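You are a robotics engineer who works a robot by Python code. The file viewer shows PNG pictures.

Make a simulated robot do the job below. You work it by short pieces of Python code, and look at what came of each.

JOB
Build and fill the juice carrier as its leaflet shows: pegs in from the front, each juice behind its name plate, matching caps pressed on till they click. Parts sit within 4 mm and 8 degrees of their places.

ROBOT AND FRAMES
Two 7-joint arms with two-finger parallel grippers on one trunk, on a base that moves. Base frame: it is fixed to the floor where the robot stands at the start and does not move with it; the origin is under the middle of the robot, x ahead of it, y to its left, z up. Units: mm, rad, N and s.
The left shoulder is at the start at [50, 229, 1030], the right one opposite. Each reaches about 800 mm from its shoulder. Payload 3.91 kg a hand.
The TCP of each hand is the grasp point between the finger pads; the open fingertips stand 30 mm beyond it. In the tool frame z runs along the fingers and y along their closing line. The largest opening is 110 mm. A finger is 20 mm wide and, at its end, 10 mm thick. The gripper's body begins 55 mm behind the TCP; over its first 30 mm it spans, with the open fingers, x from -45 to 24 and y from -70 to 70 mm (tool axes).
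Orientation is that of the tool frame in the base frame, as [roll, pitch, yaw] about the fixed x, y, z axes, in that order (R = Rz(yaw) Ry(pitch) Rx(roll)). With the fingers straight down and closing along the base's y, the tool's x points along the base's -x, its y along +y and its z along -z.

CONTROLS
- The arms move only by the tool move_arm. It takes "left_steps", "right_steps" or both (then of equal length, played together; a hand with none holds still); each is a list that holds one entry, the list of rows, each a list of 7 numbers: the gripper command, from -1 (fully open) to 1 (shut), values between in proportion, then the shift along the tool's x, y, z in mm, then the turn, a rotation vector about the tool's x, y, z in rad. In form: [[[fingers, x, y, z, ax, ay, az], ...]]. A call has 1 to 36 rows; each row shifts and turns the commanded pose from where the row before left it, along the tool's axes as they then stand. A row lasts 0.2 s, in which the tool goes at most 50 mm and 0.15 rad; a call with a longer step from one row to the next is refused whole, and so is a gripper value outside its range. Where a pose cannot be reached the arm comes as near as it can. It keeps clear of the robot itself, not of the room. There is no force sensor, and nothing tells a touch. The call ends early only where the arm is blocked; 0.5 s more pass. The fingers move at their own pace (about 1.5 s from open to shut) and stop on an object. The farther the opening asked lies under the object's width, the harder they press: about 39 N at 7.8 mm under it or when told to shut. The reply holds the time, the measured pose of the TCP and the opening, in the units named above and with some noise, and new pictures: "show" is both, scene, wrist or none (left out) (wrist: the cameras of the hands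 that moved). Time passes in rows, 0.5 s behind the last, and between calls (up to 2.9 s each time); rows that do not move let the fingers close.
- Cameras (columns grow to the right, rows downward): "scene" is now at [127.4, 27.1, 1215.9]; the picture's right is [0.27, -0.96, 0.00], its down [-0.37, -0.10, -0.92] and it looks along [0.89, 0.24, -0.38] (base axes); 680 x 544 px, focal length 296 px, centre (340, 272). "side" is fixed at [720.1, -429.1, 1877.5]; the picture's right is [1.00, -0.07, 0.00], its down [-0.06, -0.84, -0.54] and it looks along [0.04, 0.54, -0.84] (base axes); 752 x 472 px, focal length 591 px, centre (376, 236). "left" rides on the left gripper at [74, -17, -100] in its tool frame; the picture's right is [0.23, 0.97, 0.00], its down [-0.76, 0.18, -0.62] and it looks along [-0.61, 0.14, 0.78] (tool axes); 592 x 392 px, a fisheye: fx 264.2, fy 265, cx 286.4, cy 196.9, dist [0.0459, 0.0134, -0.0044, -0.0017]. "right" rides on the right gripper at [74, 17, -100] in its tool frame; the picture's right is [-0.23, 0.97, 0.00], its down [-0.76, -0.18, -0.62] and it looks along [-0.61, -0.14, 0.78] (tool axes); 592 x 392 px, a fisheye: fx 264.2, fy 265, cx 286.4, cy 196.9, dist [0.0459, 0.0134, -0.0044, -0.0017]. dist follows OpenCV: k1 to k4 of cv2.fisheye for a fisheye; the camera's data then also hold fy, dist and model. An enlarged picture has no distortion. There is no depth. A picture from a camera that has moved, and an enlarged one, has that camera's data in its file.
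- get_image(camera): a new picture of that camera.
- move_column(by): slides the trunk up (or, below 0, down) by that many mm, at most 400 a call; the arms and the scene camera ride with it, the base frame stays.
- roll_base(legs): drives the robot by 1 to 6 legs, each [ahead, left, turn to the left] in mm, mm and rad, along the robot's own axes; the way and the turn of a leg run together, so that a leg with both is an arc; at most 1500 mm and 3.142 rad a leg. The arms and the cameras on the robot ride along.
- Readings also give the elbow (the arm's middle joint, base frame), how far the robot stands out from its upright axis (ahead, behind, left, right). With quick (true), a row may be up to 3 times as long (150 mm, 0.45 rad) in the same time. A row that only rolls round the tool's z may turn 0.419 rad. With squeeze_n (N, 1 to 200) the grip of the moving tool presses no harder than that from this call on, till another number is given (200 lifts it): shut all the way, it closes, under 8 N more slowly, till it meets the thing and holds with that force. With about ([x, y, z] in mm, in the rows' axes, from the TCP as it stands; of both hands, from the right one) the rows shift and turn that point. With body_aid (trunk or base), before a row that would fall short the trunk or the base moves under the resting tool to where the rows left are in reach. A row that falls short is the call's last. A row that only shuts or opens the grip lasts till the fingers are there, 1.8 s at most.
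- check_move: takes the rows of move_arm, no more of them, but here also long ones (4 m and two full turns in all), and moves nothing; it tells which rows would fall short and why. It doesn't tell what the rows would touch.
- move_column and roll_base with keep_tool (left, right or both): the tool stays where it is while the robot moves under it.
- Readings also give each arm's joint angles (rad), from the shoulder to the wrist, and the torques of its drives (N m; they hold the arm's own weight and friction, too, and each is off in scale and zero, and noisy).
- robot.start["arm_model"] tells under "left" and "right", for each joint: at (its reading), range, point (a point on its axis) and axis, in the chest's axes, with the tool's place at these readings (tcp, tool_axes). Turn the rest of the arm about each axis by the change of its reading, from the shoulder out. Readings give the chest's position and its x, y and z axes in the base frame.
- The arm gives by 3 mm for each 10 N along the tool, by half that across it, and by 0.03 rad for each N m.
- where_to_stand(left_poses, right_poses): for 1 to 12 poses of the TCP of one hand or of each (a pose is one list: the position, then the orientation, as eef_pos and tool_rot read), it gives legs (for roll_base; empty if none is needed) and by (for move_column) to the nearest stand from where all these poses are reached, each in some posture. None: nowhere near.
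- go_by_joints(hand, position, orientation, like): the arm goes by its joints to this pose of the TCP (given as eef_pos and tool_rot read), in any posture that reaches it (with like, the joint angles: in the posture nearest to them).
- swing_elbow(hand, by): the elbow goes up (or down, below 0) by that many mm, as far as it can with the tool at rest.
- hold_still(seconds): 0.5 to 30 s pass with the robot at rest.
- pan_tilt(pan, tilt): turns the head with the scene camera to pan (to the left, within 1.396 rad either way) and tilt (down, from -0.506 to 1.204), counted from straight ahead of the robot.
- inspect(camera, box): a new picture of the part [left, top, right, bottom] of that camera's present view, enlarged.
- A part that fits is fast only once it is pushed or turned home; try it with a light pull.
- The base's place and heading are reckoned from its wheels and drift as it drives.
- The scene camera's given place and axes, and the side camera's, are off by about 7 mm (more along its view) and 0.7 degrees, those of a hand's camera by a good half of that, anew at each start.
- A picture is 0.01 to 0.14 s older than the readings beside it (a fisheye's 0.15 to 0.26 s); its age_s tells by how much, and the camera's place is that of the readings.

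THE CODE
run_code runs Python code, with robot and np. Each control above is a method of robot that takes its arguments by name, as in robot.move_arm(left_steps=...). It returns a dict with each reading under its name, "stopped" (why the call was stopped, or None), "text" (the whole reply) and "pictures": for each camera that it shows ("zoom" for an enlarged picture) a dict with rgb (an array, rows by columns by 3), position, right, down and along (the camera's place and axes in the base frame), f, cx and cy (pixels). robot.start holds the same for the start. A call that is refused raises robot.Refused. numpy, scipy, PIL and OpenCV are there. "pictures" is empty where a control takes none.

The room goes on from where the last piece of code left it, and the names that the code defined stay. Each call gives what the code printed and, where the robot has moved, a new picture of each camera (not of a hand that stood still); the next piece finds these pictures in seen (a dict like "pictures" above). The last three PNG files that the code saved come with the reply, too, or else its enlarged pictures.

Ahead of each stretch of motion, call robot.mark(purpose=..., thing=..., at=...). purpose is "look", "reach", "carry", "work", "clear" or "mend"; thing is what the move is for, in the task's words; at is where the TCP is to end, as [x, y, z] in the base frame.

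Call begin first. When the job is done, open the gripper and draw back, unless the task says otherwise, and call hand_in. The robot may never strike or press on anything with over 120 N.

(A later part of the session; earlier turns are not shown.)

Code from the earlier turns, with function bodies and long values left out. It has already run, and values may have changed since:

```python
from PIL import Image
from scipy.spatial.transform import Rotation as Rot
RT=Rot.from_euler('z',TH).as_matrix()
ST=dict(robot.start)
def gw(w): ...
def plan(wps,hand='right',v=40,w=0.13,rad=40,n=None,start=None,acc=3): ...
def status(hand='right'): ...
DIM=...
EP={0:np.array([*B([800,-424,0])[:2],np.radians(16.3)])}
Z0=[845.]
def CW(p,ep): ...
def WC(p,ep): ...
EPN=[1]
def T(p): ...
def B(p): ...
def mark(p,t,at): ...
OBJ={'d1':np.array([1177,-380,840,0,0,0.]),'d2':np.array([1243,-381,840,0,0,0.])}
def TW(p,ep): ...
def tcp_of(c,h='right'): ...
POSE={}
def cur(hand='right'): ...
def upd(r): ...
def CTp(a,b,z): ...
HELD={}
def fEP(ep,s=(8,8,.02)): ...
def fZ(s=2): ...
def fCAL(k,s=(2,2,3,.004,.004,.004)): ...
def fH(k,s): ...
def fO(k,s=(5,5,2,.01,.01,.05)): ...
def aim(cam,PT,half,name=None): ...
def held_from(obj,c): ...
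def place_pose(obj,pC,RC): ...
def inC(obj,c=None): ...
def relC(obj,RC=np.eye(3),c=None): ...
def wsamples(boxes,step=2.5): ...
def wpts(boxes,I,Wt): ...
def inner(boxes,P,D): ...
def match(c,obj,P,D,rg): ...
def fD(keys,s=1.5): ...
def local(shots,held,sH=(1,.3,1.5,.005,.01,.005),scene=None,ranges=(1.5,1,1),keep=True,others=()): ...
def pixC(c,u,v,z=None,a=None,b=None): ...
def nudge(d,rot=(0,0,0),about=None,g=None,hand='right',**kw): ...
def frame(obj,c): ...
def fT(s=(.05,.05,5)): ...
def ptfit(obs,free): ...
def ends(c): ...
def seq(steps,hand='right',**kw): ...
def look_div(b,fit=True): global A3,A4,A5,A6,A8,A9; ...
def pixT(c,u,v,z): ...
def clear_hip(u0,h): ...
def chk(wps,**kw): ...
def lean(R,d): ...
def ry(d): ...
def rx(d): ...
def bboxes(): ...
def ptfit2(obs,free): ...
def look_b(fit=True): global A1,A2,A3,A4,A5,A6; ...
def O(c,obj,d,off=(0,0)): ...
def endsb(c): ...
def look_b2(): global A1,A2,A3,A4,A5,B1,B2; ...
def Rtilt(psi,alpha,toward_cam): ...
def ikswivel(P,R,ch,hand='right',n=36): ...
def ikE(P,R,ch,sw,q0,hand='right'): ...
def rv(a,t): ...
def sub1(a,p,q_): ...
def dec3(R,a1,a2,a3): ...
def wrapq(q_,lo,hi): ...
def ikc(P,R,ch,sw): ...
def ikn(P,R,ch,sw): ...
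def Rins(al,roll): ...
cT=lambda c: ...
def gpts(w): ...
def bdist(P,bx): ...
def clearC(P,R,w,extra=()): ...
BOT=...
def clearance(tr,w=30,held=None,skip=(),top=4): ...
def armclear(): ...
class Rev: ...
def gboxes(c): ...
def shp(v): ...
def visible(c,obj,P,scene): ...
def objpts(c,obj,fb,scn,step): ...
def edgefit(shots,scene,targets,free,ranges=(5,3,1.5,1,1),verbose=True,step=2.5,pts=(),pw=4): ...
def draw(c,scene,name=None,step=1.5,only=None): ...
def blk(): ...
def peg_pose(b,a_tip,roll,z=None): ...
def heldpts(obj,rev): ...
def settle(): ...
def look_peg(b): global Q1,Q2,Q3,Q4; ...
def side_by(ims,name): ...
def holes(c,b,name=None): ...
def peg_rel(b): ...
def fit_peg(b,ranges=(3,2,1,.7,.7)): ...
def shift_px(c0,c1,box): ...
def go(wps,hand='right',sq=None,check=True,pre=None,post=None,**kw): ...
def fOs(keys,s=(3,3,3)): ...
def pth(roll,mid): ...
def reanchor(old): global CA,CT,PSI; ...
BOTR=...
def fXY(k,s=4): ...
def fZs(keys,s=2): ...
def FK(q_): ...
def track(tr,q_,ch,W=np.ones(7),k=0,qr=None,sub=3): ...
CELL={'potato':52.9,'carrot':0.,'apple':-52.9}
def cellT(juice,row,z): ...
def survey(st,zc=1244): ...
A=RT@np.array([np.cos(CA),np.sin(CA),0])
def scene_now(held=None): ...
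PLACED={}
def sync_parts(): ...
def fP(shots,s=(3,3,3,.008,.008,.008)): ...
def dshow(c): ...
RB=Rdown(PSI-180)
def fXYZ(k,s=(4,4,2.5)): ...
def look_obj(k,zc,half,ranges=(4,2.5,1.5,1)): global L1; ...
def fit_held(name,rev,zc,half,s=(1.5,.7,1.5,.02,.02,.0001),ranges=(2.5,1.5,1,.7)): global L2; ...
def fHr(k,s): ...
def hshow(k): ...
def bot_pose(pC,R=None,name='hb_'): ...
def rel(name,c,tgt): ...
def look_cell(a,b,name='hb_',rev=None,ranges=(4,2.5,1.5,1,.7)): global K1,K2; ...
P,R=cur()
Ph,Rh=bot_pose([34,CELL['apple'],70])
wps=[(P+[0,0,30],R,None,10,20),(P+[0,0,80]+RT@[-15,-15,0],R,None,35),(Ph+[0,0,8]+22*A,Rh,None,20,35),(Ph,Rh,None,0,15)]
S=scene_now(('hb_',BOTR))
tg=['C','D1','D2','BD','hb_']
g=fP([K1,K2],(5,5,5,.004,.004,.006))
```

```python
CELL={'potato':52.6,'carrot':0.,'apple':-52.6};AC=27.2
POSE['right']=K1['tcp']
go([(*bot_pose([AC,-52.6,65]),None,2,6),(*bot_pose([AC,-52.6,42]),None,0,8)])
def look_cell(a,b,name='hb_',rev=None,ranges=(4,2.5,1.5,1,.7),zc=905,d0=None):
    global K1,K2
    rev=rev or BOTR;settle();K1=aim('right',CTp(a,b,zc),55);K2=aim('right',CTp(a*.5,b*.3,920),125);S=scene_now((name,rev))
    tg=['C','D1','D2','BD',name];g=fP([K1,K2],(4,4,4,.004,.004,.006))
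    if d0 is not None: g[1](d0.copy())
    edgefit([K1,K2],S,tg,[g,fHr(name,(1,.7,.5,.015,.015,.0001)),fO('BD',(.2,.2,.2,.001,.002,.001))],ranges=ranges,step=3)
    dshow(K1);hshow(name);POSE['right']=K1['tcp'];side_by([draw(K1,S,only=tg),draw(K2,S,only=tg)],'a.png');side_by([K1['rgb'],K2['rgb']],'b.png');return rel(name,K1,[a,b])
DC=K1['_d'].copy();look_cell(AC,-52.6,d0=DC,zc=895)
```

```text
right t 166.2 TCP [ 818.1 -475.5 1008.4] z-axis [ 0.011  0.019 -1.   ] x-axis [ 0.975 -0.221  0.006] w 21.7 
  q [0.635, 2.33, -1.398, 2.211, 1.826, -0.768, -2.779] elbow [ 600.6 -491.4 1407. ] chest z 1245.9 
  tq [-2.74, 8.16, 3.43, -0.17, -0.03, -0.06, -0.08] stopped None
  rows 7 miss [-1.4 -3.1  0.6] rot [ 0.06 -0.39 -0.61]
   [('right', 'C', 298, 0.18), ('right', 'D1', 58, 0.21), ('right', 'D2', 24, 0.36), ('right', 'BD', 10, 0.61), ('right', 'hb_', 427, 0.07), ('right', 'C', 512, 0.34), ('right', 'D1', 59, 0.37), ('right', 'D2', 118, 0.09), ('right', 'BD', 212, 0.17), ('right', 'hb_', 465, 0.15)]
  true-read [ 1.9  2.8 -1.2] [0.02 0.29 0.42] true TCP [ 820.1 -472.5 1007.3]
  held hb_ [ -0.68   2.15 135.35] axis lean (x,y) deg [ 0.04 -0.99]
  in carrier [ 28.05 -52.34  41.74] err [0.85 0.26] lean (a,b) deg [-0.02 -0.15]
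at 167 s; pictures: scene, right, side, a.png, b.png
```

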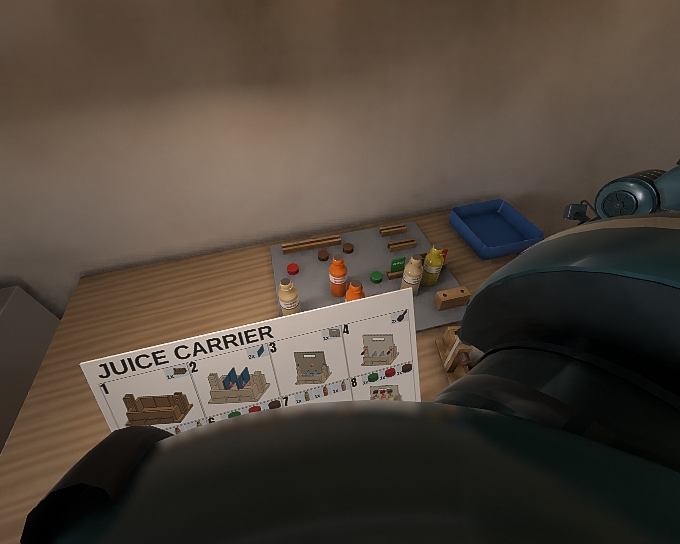

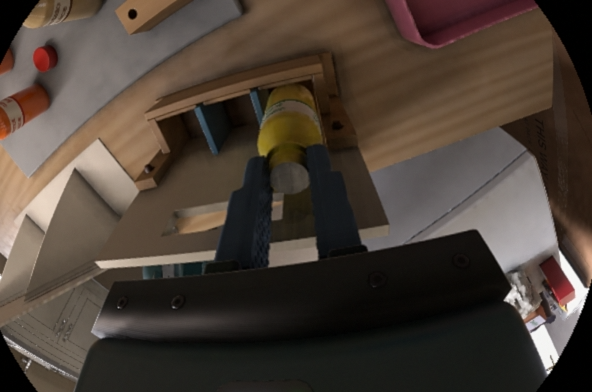

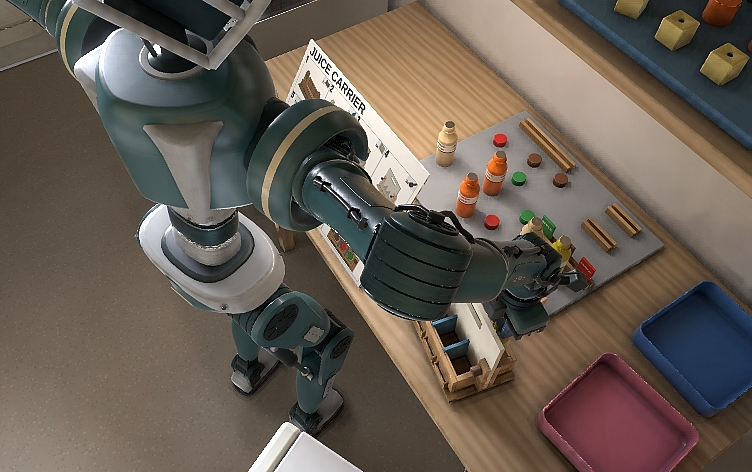

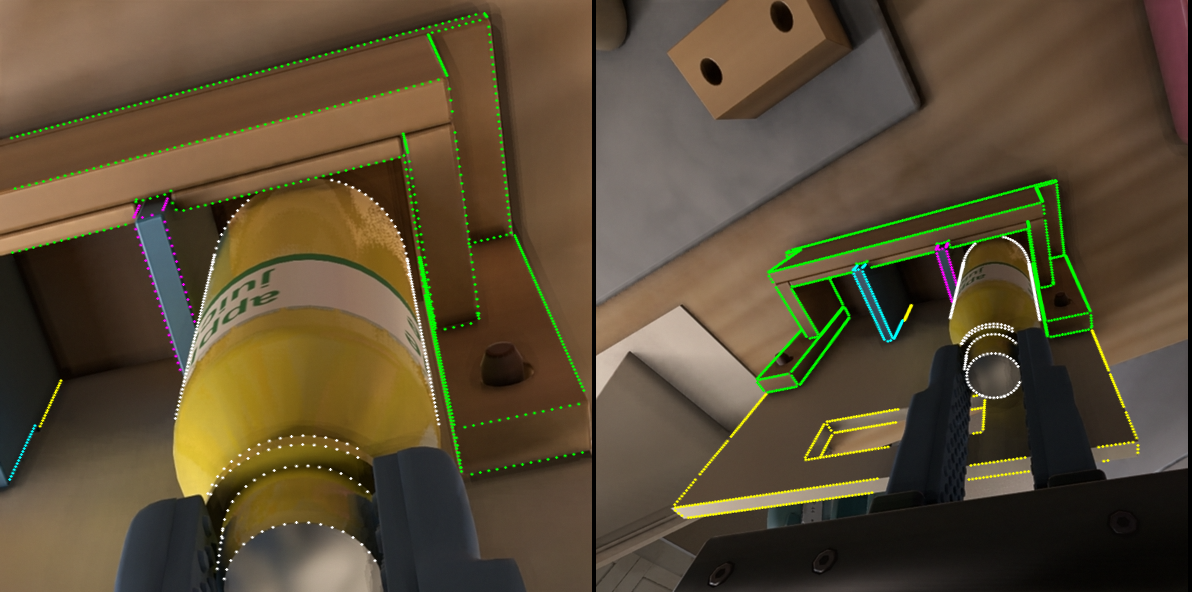

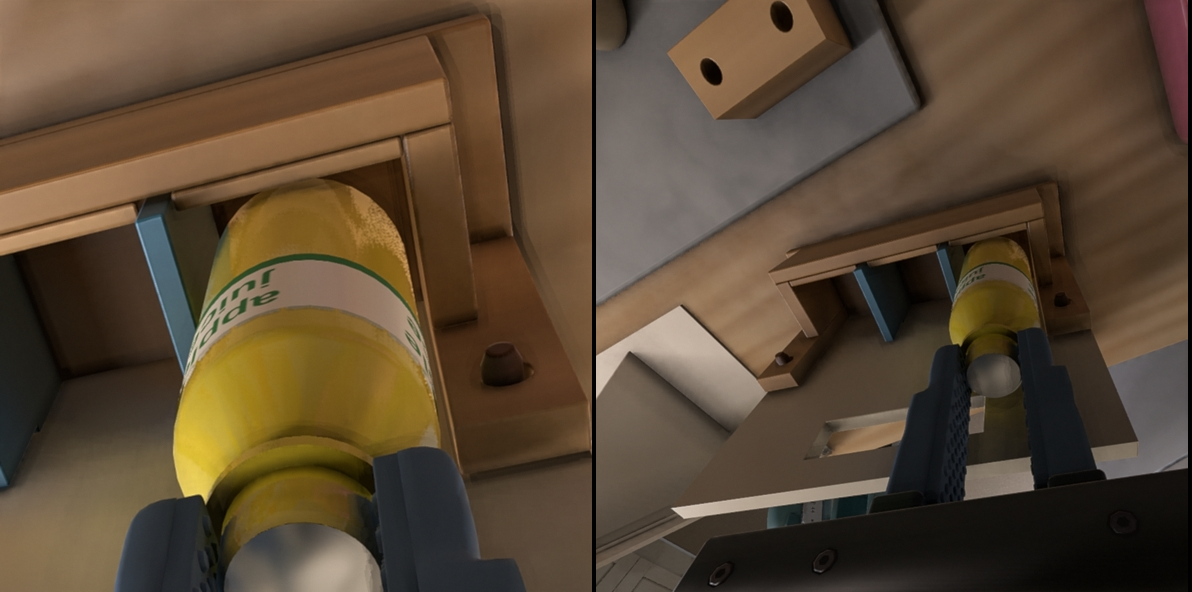

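```python
go([(*bot_pose([AC,-52.6,8]),None,0,14),(*bot_pose([AC,-52.6,-.8]),None,0,5)])
look_cell(AC,-52.6,d0=K1['_d'],zc=895,ranges=(2.5,1.5,1,.7))
```

```text
right t 168.6 TCP [ 816.2 -474.1  968. ] z-axis [ 0.007  0.019 -1.   ] x-axis [ 0.975 -0.221  0.003] w 21.7 
  q [0.593, 2.225, -1.473, 2.183, 1.705, -0.661, -2.686] elbow [ 625.2 -505.4 1391.1] chest z 1246.0 
  tq [-2.07, 8.36, 3.21, -0.04, 0.05, -0.07, -0.16] stopped None
  rows 7 miss [-3.1 -1.9  3.2] rot [ 0.12 -0.14 -0.57]
   [('right', 'C', 272, 0.11), ('right', 'D1', 63, 0.25), ('right', 'D2', 26, 0.36), ('right', 'hb_', 417, 0.07), ('right', 'C', 473, 0.32), ('right', 'D1', 65, 0.3), ('right', 'D2', 118, 0.21), ('right', 'BD', 90, 0.19), ('right', 'hb_', 408, 0.19)]
  true-read [ 2.9  2.5 -1.2] [-0.03  0.25  0.4 ] true TCP [ 819.1 -471.6  966.8]
  held hb_ [ -0.59   2.07 135.15] axis lean (x,y) deg [ 0.05 -0.94]
  in carrier [ 26.69 -51.82   1.4 ] err [-0.51  0.78] lean (a,b) deg [ 0.12 -0.11]
at 169 s; pictures: scene, right, side, a.png, b.png
```

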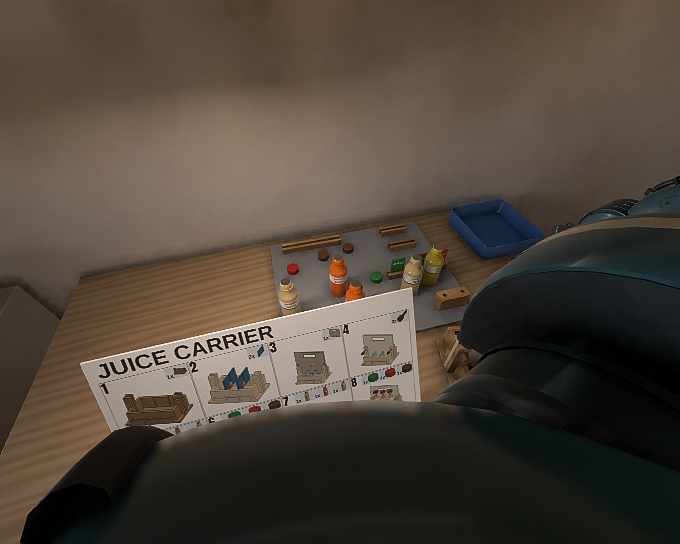

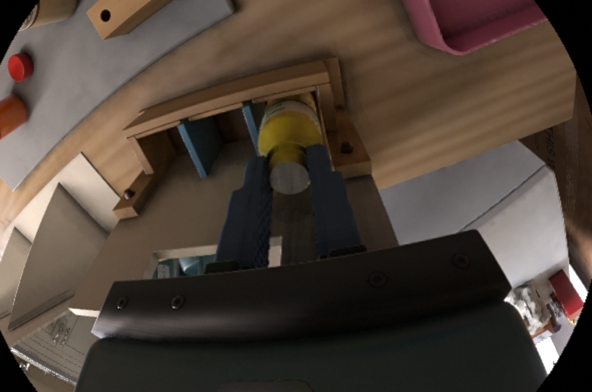

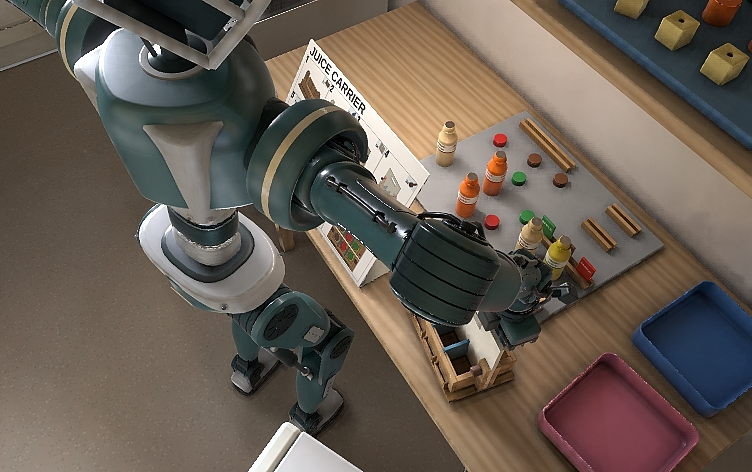

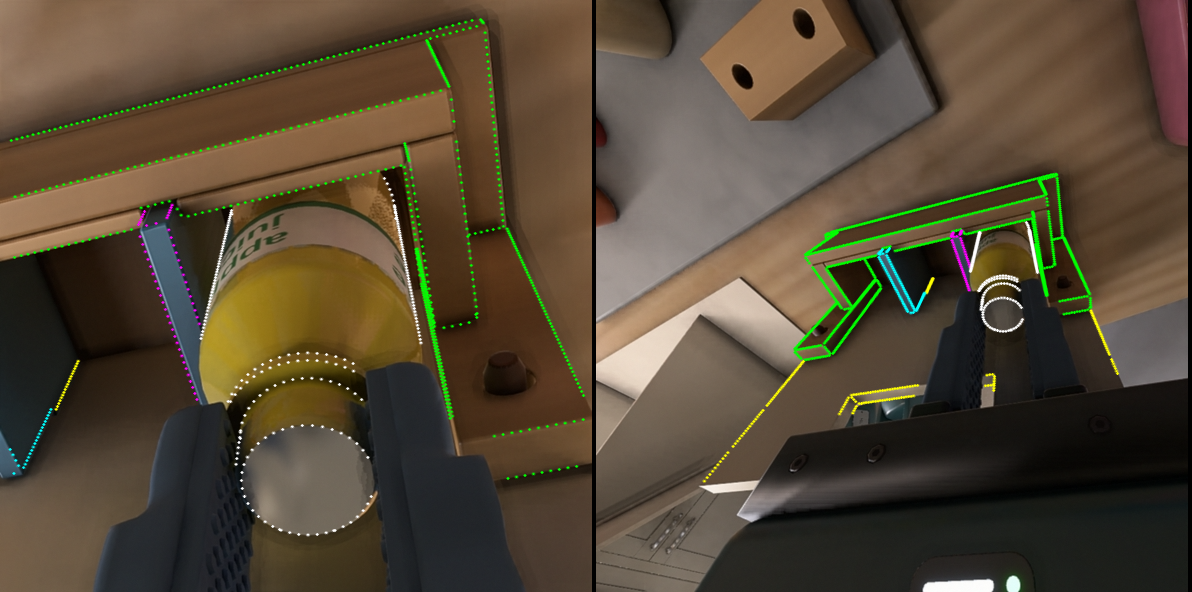

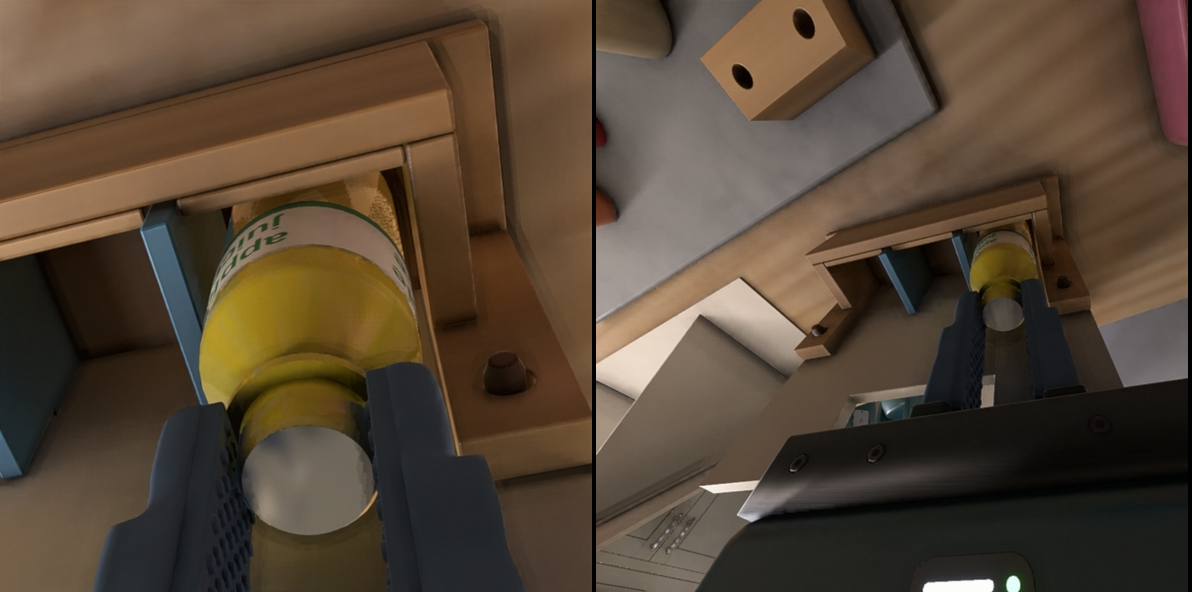

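```python
P,R=cur()
go([(P+[0,0,-1.8],R,None)],n=1,post=gw(38))
def placed(name,a,b,rev=None,z=0,zc=100,d0=None,s=(2,2,2)):
    """fit a thing standing in the carrier"""
    global K1,K2
    rev=rev or BOTR;OBJ[name]=np.r_[CTp(a,b,Z0[0]+z),0,0,0];PLACED[name]=rev
    K1=aim('right',CTp(a,b,905),55);K2=aim('right',CTp(a*.5,b*.3,920),125);S=scene_now();tg=['C','D1','D2','BD',name];g=fP([K1,K2],(4,4,4,.004,.004,.006))
    if d0 is not None: g[1](d0.copy())
    edgefit([K1,K2],S,tg,[g,fXYZ(name,s)],ranges=(2.5,1.5,1,.7),step=3);dshow(K1);POSE['right']=K1['tcp'];side_by([draw(K1,S,only=tg),K1['rgb']],'a.png');return rel(name,K1,[a,b])
mark('clear','apple juice bottle',cellT('apple','rear',1010))
r=upd(robot.swing_elbow(hand='right',by=-130));status();print(r['stopped'])
placed('appleR',AC,-52.6,d0=K1['_d'])
```

```text
right t 169.7 TCP [ 817.8 -473.9  968.4] z-axis [ 0.009  0.016 -1.   ] x-axis [ 0.976 -0.219  0.006] w 37.4 
  q [0.592, 2.222, -1.471, 2.182, 1.7, -0.661, -2.683] elbow [ 626.3 -508.  1390.4] chest z 1246.0 
  tq [-2.92, 7.81, 2.56, 0.79, -0.07, 0.0, -0.1] stopped None
  rows 2 miss [-1.3 -2.3  3.4] rot [-0.14 -0.37 -0.33]
right t 171.5 TCP [ 817.9 -474.   968.5] z-axis [ 0.01   0.016 -1.   ] x-axis [ 0.976 -0.219  0.006] w 37.4 
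  q [1.466, 2.279, -1.854, 2.183, 1.428, -1.223, -2.69] elbow [ 535.4 -522.  1257.9] chest z 1245.6 
  tq [-4.4, 1.02, 3.54, 1.15, -0.06, -0.03, -0.15] stopped None
None
   [('right', 'C', 226, 0.28), ('right', 'D1', 81, 0.11), ('right', 'D2', 34, 0.24), ('right', 'BD', 11, 0.31), ('right', 'appleR', 346, 0.28), ('right', 'C', 454, 0.45), ('right', 'D1', 80, 0.34), ('right', 'D2', 117, 0.26), ('right', 'BD', 85, 0.13), ('right', 'appleR', 401, 0.67)]
  true-read [ 1.2  2.  -2.1] [-0.09  0.02  0.44] true TCP [ 819.1 -472.1  966.4]
  in carrier [ 26.14 -54.12  -0.09] err [-1.06 -1.52] lean (a,b) deg [0. 0.]
at 171 s; pictures: scene, right, side, a.png
```

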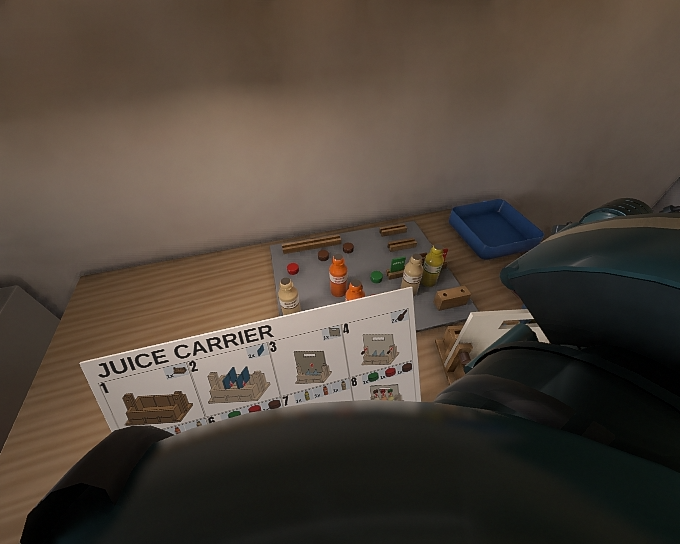

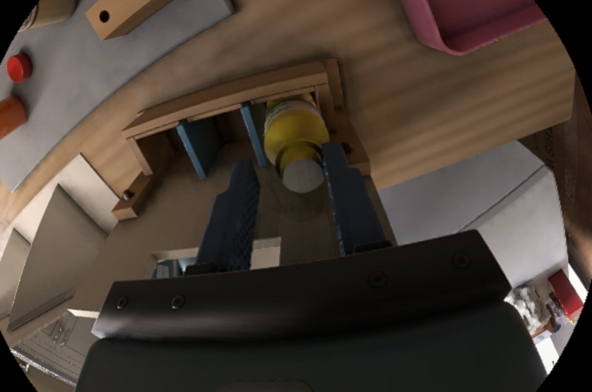

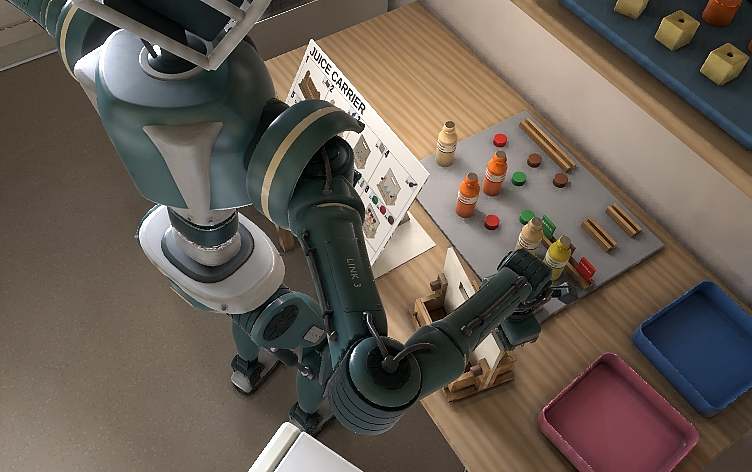

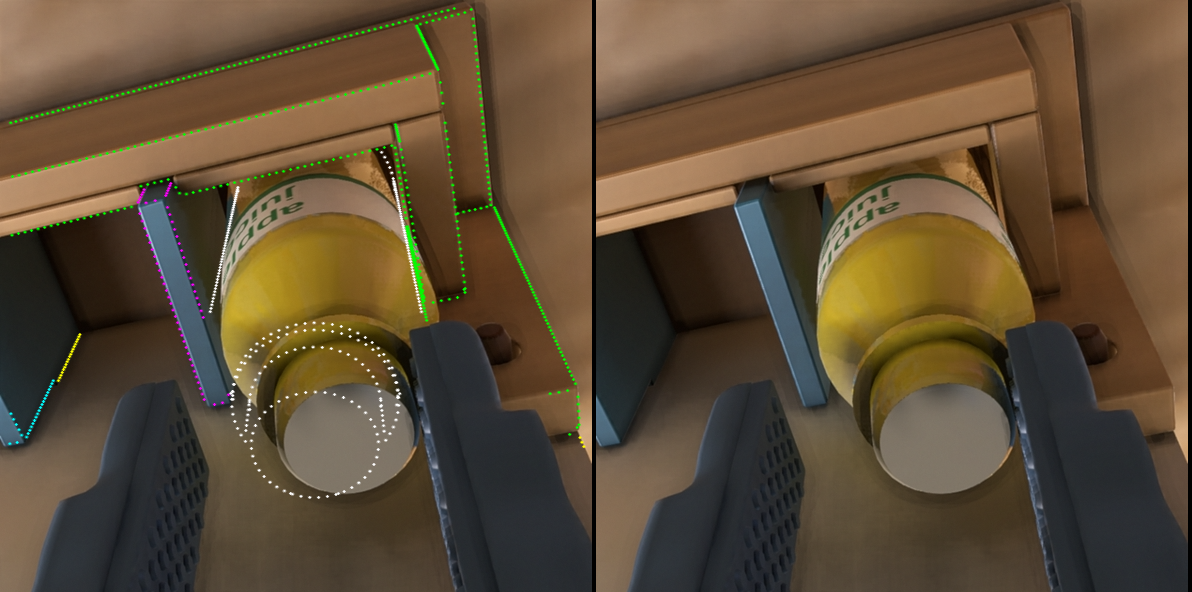

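```python
settle()
K1=aim('right',CTp(27,-52,905),55,'a.png');K2=aim('right',CTp(14,-15,920),125);c=aim('side',CTp(20,-52,900),70,'b.png')
S=scene_now();tg=['C','D1','D2','BD','appleR'];OBJ['appleR'][3:5]=RT.T@Rot.from_euler('z',EP[12][2]).as_matrix()@np.array([.05,0,0]) @ np.eye(3)[:,:2]
g=fP([K1,K2],(4,4,4,.004,.004,.006));g[1](np.r_[RT@[2.9,2.5,-1.2],0,.003,.007])
edgefit([K1,K2],S,tg,[g,fO('appleR',(2,2,2,.05,.05,.0001))],ranges=(4,2.5,1.5,1,.7),step=3);dshow(K1);rel('appleR',K1,[AC,-52.6]);side_by([draw(K1,S,only=tg),K1['rgb']],'a.png')
```

```text
[('right', 'C', 192, 0.13), ('right', 'D1', 103, 0.28), ('right', 'D2', 33, 0.35), ('right', 'BD', 9, 0.74), ('right', 'appleR', 451, 0.12), ('right', 'C', 393, 0.31), ('right', 'D1', 104, 0.3), ('right', 'D2', 116, 0.12), ('right', 'BD', 87, 0.18), ('right', 'appleR', 423, 0.29)]
  true-read [ 1.   2.2 -2.3] [0.11 0.2  0.3 ] true TCP [ 818.8 -472.   966. ]
  in carrier [ 26.02 -54.75   2.22] err [-1.18 -2.15] lean (a,b) deg [ 0.71 -2.46]
at 172 s; pictures: scene, side, b.png, a.png
```

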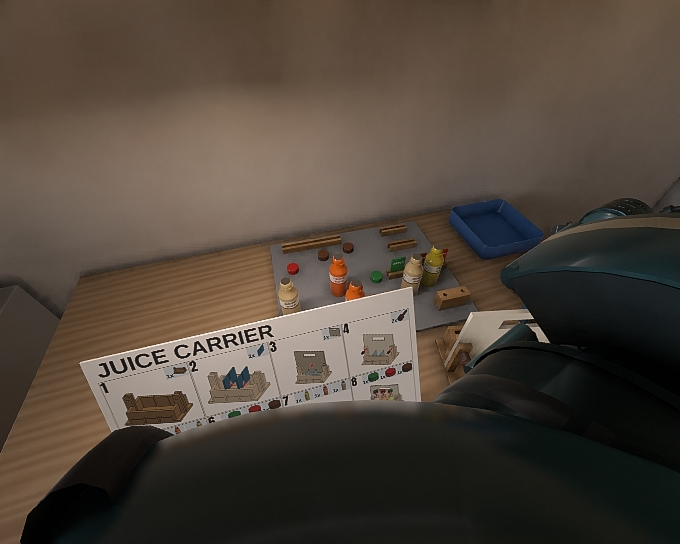

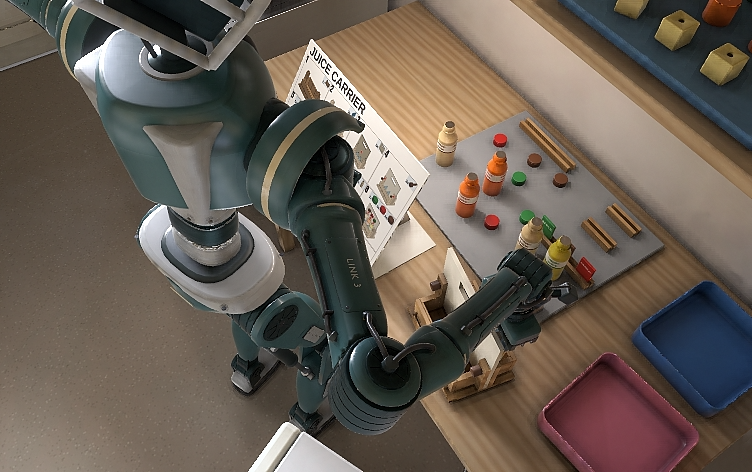

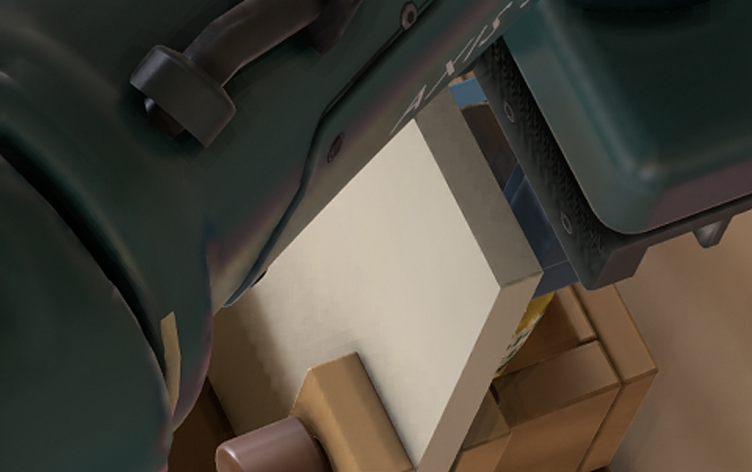

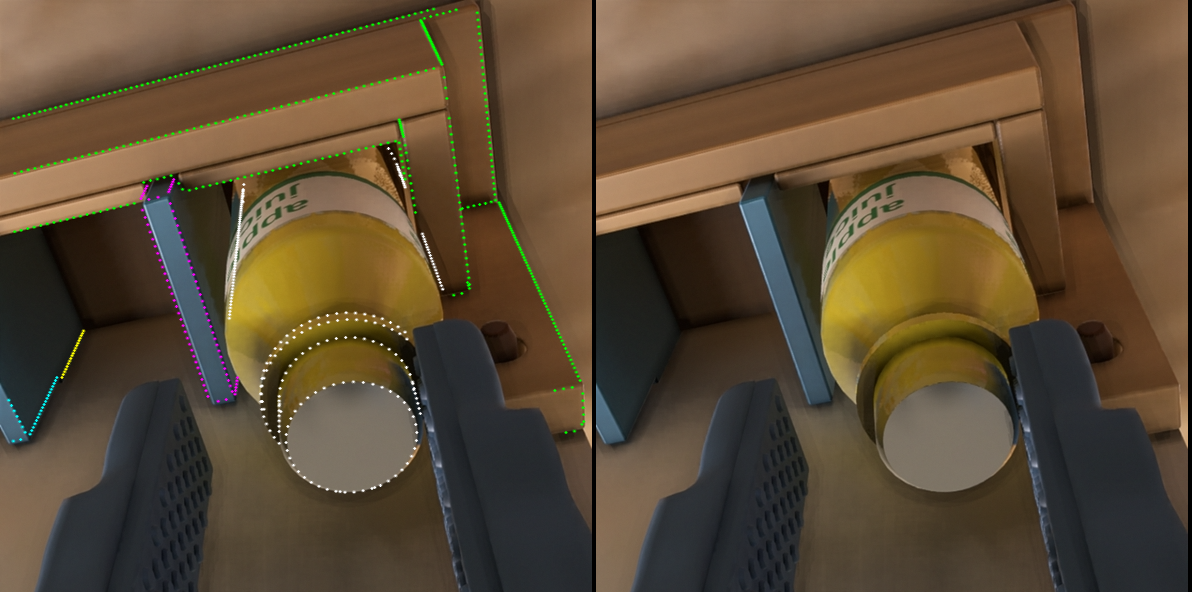

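```python
POSE['right']=K1['tcp'];P,R=cur()
go([(P+[0,0,7],R,None,0,2.5),(P+[0,0,34],R,gw(42),0,15)]);settle();settle()
def placed(name,a,b,rev=None,z=1,d0=None,s=(2,2,2,.02,.02,.0001),ranges=(3,2,1.5,1,.7)):
    """fit a thing standing in the carrier"""
    global K1,K2
    rev=rev or BOTR;OBJ[name]=np.r_[CTp(a,b,Z0[0]+z),0,0,0];PLACED[name]=rev
    K1=aim('right',CTp(a,b,915),55);K2=aim('right',CTp(a*.5,b*.3,920),125);S=scene_now();tg=['C','D1','D2','BD',name];g=fP([K1,K2],(4,4,4,.004,.004,.006))
    if d0 is not None: g[1](d0.copy())
    edgefit([K1,K2],S,tg,[g,fO(name,s)],ranges=ranges,step=3);dshow(K1);POSE['right']=K1['tcp'];side_by([draw(K1,S,only=tg),K1['rgb']],'a.png');return rel(name,K1,[a,b])
placed('appleR',AC,-52.6,d0=K1['_d'])
```

```text
right t 173.7 TCP [ 816.6 -473.4  999.7] z-axis [ 0.007  0.02  -1.   ] x-axis [ 0.975 -0.22   0.002] w 42.8 
  q [1.477, 2.314, -1.754, 2.21, 1.487, -1.318, -2.707] elbow [ 527.3 -519.1 1262.5] chest z 1248.2 
  tq [-4.5, 0.28, 5.22, 1.44, 0.1, -0.13, -0.11] stopped None
  rows 7 miss [-2.2 -1.4 -0.3] rot [ 0.16 -0.07 -0.36]
   [('right', 'C', 272, 0.13), ('right', 'D1', 73, 0.25), ('right', 'D2', 36, 0.39), ('right', 'BD', 12, 0.41), ('right', 'appleR', 513, 0.2), ('right', 'C', 461, 0.34), ('right', 'D1', 75, 0.24), ('right', 'D2', 117, 0.08), ('right', 'BD', 117, 0.2), ('right', 'appleR', 508, 0.29)]
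  true-read [ 2.2  1.1 -2.6] [0.22 0.19 0.29] true TCP [ 818.9 -472.3  997. ]
  in carrier [ 31.42 -54.6    2.6 ] err [ 4.22 -2.  ] lean (a,b) deg [-1.69  1.2 ]
at 175 s; pictures: scene, right, side, a.png
```

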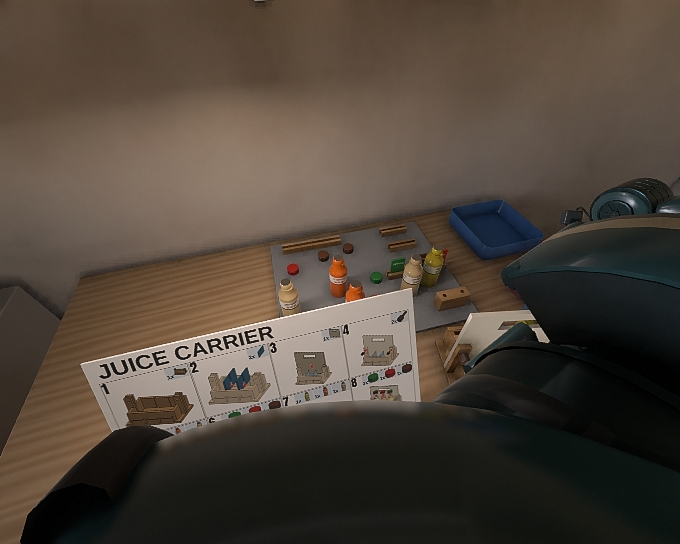

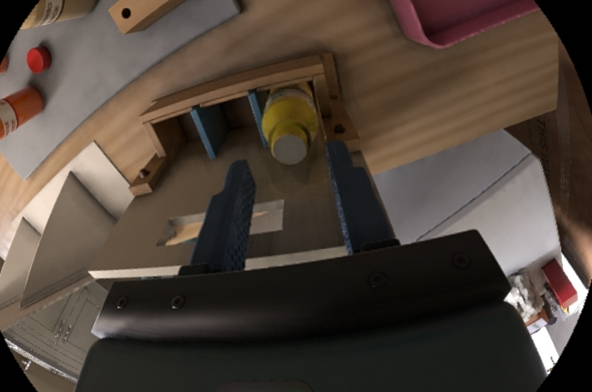

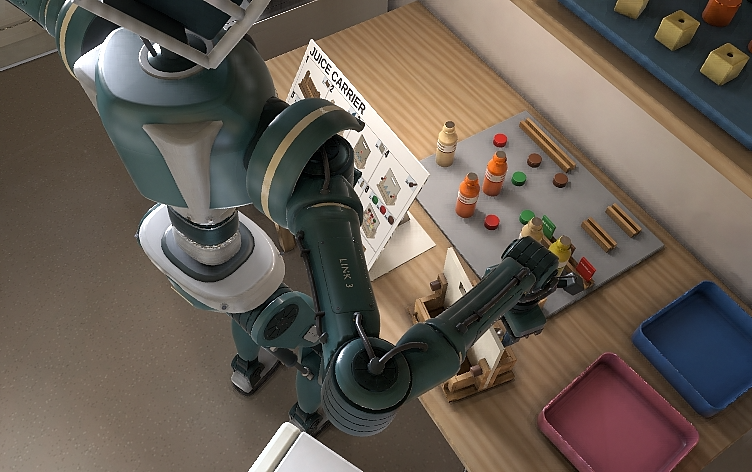

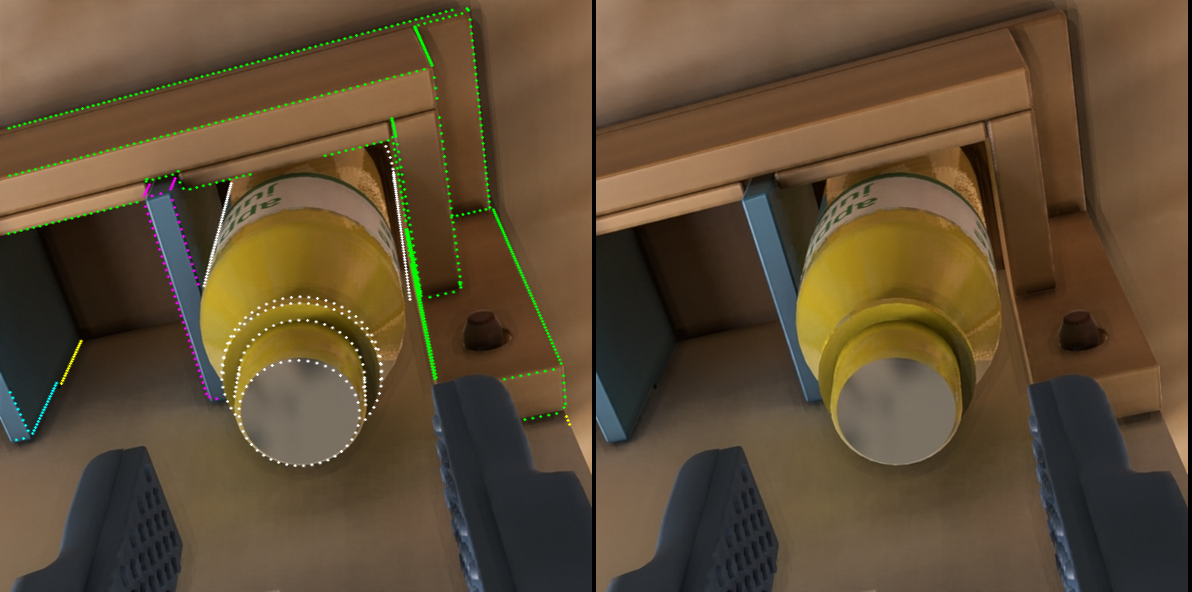

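```python
placed('appleR',AC,-51.5,d0=K1['_d'],s=(2,2,2,.0001,.0001,.0001),ranges=(2,1.5,1,.7))
```

```text
[('right', 'C', 274, 0.2), ('right', 'D1', 74, 0.17), ('right', 'D2', 40, 0.4), ('right', 'BD', 13, 0.55), ('right', 'appleR', 540, 0.12), ('right', 'C', 482, 0.34), ('right', 'D1', 75, 0.32), ('right', 'D2', 119, 0.09), ('right', 'BD', 116, 0.23), ('right', 'appleR', 536, 0.21)]
  true-read [ 2.3  1.7 -2.2] [-0.09  0.18  0.37] true TCP [ 821.2 -470.6  994.8]
  in carrier [ 27.31 -51.73   0.96] err [ 0.11 -0.23] lean (a,b) deg [ 0. -0.]
at 175 s; pictures: a.png
```

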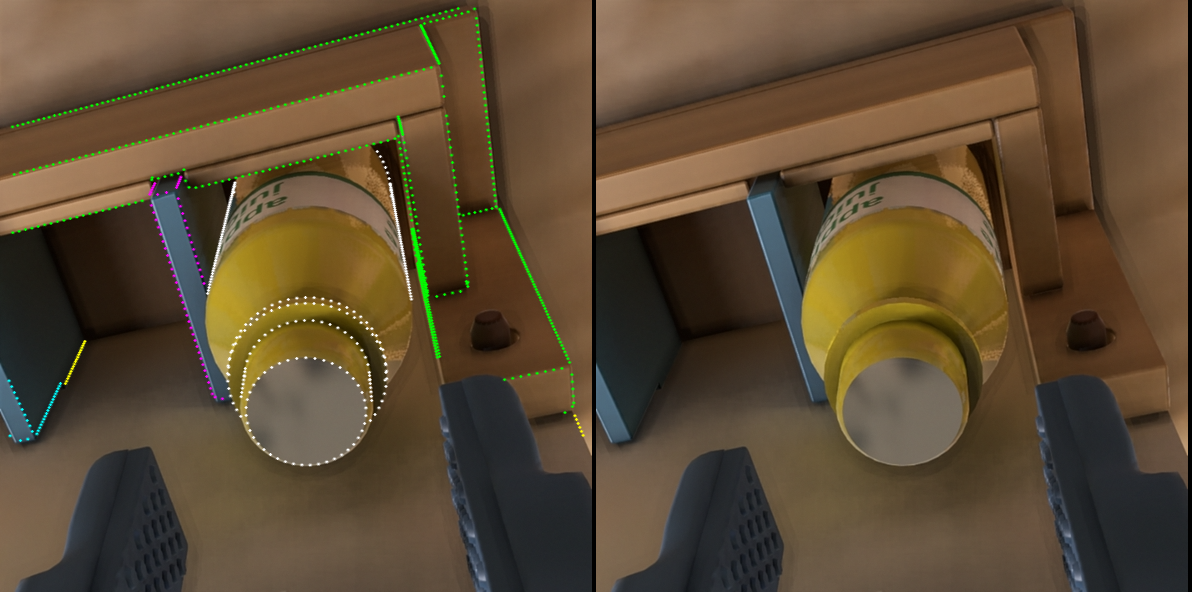

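```python
RAWP={}
def upd(r):
    for k,v in r.items():
        if k not in('pictures','text'): ST[k]=v
    POSE.clear();RAWP.clear();return r
def shot(cam,box,name=None):
    r=robot.inspect(camera=cam,box=[int(round(x)) for x in box]);z=dict(r['pictures']['zoom']);z['cam']=cam;h='left' if cam=='left' else 'right'
    if h not in RAWP: RAWP[h]=tcp_of(robot.get_image(camera=h)['pictures'][h],h)
    z['tcp']=RAWP[h];z['box']=box;z['w']=ST[h+'_gripper_width'];z['ep']=EPN[0]
    if name: Image.fromarray(z['rgb']).save(name)
    return z
def look_obj(k,zc,half,ranges=(4,2.5,1.5,1,.7),d0=None):
    """true pose of the hand against one thing on the mat"""
    global L1
    settle();L1=aim('right',OBJ[k][:3]+[0,0,zc],half);S=scene_now();g=fP([L1],(4,4,3,.001,.001,.0005))
    if d0 is not None: g[1](np.r_[RT@np.array(d0,float),0,0,0])
    edgefit([L1],S,[k],[g],ranges=ranges,step=4);dshow(L1);print(k,'in tool',np.round(held_from(k,L1)[:3],1));POSE['right']=L1['tcp']
    side_by([draw(L1,S,only=[k]),L1['rgb']],'a.png')
POSE['right']=(B([818.9,-472.3,997.3]),K1['tcp'][1]);P,R=cur();k='potato1';Pg=B(OBJ[k][:3]+[0,0,162])
wps=[(P+60*A+[0,0,15],R,None,50),(Pg+[0,0,12]-RT@[40,25,0],RB,None,30),(Pg,RB,gw(42))]
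clearance(plan(wps),42,top=3);mark('reach','potato juice bottle',T(Pg)-[0,0,25])
if go(wps): armclear();look_obj(k,85,50,d0=(1,3,0))
```

```text
clear 9 [(('tip+', 'potato1n'), 14, 8), (('tip-', 'potato1n'), 14, 8), (('tip+', 'apple2n'), 20, 8)]
right t 177.1 TCP [1024.4 -335.7  995.3] z-axis [ 0.01  -0.003 -1.   ] x-axis [ 0.975 -0.22   0.011] w 42.8 
  q [1.426, 1.464, -1.607, 1.826, 1.499, -1.393, -2.234] elbow [ 782.  -507.2 1240.3] chest z 1247.8 
  tq [5.85, 1.89, 5.79, 1.71, -0.08, 0.02, -0.13] stopped None
  rows 9 miss [-2.4 -4.6  0.7] rot [-0.16 -0.59 -0.54]
  forearm [('shelf', 142), ('board', 172)]  upper [('shelf', 139), ('board', 170)]
   [('right', 'potato1', 453, 0.12)]
  true-read [2.4 5.6 1.8] [-0.03 -0.    0.  ] true TCP [1026.8 -330.1  997.1]
potato1 in tool [ -1.7   0.9 164.5]
at 178 s; pictures: scene, right, side, a.png
```

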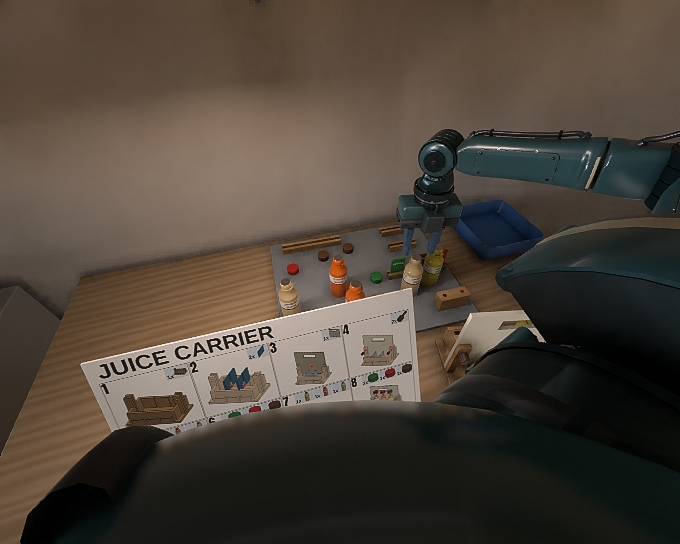

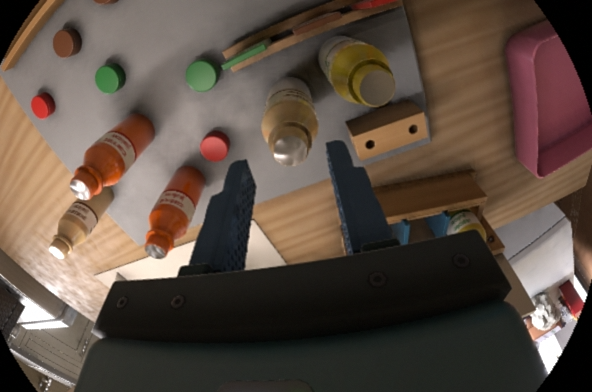

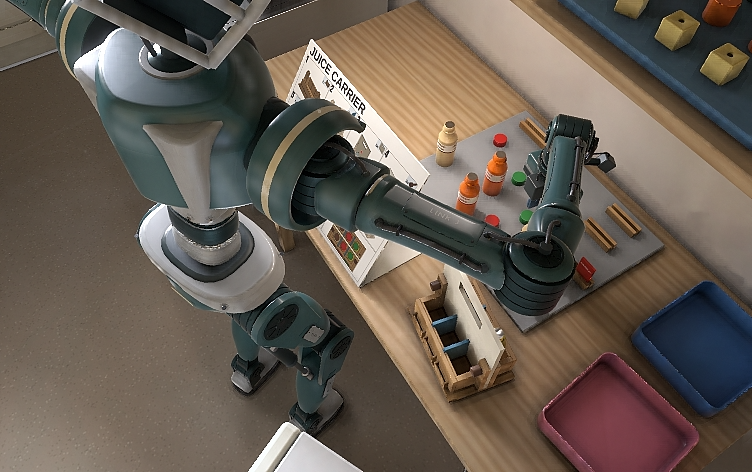

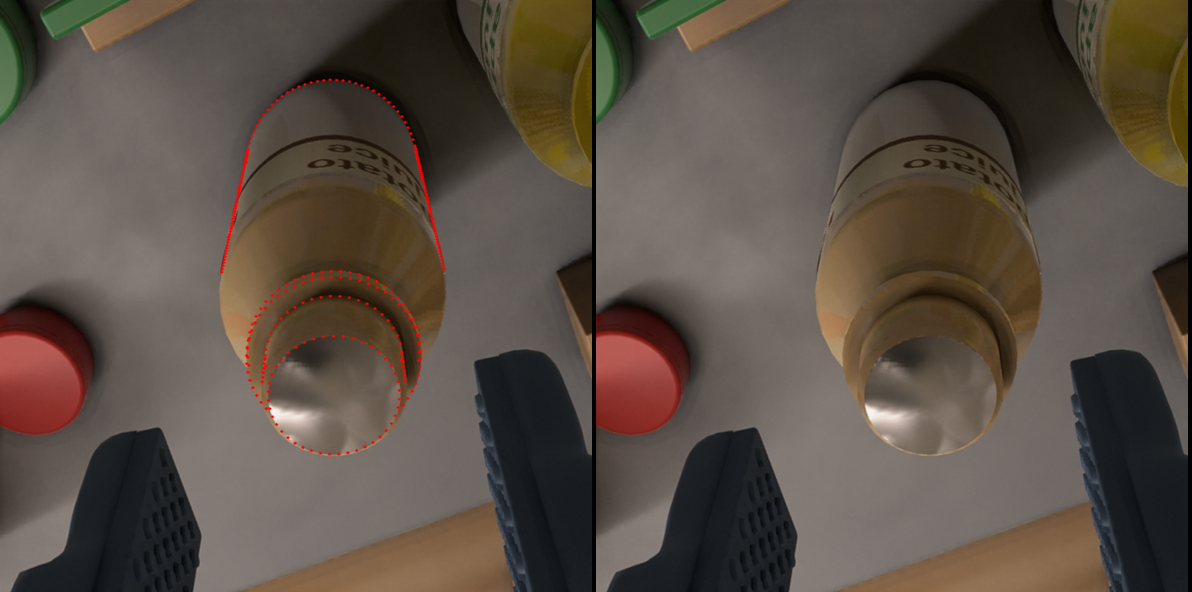

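```python
def take_bottle(k,R):
    go([(B(OBJ[k][:3]+[0,0,137]),R,None,0,14)],post=1,sq=35)
    HELD['hb_']=np.array([0,.5,137,np.pi,0,0]);fit_held('hb_',BOTR,80,50);w=ST['right_gripper_width']
    if not 19.5<w<24: print('GRIP?',w);return False
    del BOT[k];return True
def truepose(d):
    P,R=RAWP.get('right') or cur();POSE['right']=(P+RT@np.array(d,float),R)
if take_bottle(k,RB):
    truepose((2.4,4.5,0));P,R=cur();Ph,Rh=bot_pose([34,CELL['potato'],70])
    wps=[(P+[0,0,30],R,None,10,20),(P+[0,0,75]+RT@[-35,10,0],R,None,35),(Ph+[0,0,6]+25*A,Rh,None,20,35),(Ph,Rh,None,0,15)]
    m=clearance(plan(wps)[2:],22,heldpts('hb_',BOTR),top=5)
    mark('carry','potato juice bottle',cellT('potato','rear',967))
    if m>5 and go(wps): armclear();look_cell(AC,CELL['potato'],d0=DC*[1,1,1,.5,.5,1])
```

```text
right t 179.8 TCP [1026.  -337.5  969.8] z-axis [-0.002 -0.004 -1.   ] x-axis [ 0.977 -0.211 -0.001] w 21.6 
  q [1.374, 1.44, -1.634, 1.789, 1.487, -1.33, -2.253] elbow [ 786.4 -499.2 1232.3] chest z 1247.8 
  tq [5.57, 1.71, 5.71, 1.53, -0.03, -0.1, -0.09] stopped None
  rows 5 miss [-0.8 -6.4  0.1] rot [-0.25  0.11 -0.01]
   [('right', 'hb_', 370, 0.09)]
  held hb_ [ -0.14  -1.03 136.83] axis lean (x,y) deg [0.02 0.72]
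  clear 9 [(('held', 'carrier'), 8, 8), (('tip+', 'carrier'), 19, 8), (('tip-', 'carrier'), 19, 8), (('held', 'apple2'), 20, 0), (('fing-', 'carrier'), 25, 8)]
right t 182.8 TCP [ 844.6 -372.  1034.2] z-axis [-0.    -0.011 -1.   ] x-axis [ 0.978 -0.21   0.002] w 21.5 
  q [1.527, 2.082, -1.628, 2.428, 1.504, -1.499, -2.265] elbow [ 596.9 -538.7 1249.9] chest z 1243.9 
  tq [-1.95, 0.74, 4.98, 1.58, 0.05, -0.17, -0.17] stopped None
  rows 11 miss [-3.3 -2.2 -2.9] rot [ 0.1  -0.12  0.02]
  forearm [('shelf', 144), ('leaflet5', 160)]  upper [('leaflet5', 185), ('leaflet4', 200)]
   [('right', 'C', 190, 0.11), ('right', 'D2', 100, 0.13), ('right', 'BD', 11, 0.22), ('right', 'hb_', 438, 0.07), ('right', 'C', 323, 0.22), ('right', 'D1', 120, 0.41), ('right', 'D2', 99, 0.16), ('right', 'BD', 200, 0.12), ('right', 'hb_', 474, 0.14)]
  true-read [ 1.7  3.  -0.4] [0.01 0.21 0.41] true TCP [ 846.4 -369.3 1033.9]
  held hb_ [ -0.01  -1.19 136.67] axis lean (x,y) deg [0.   0.79]
  in carrier [32.25 53.21 67.02] err [5.05 0.61] lean (a,b) deg [ 0.13 -0.15]
at 183 s; pictures: scene, right, side, a.png, b.png
```

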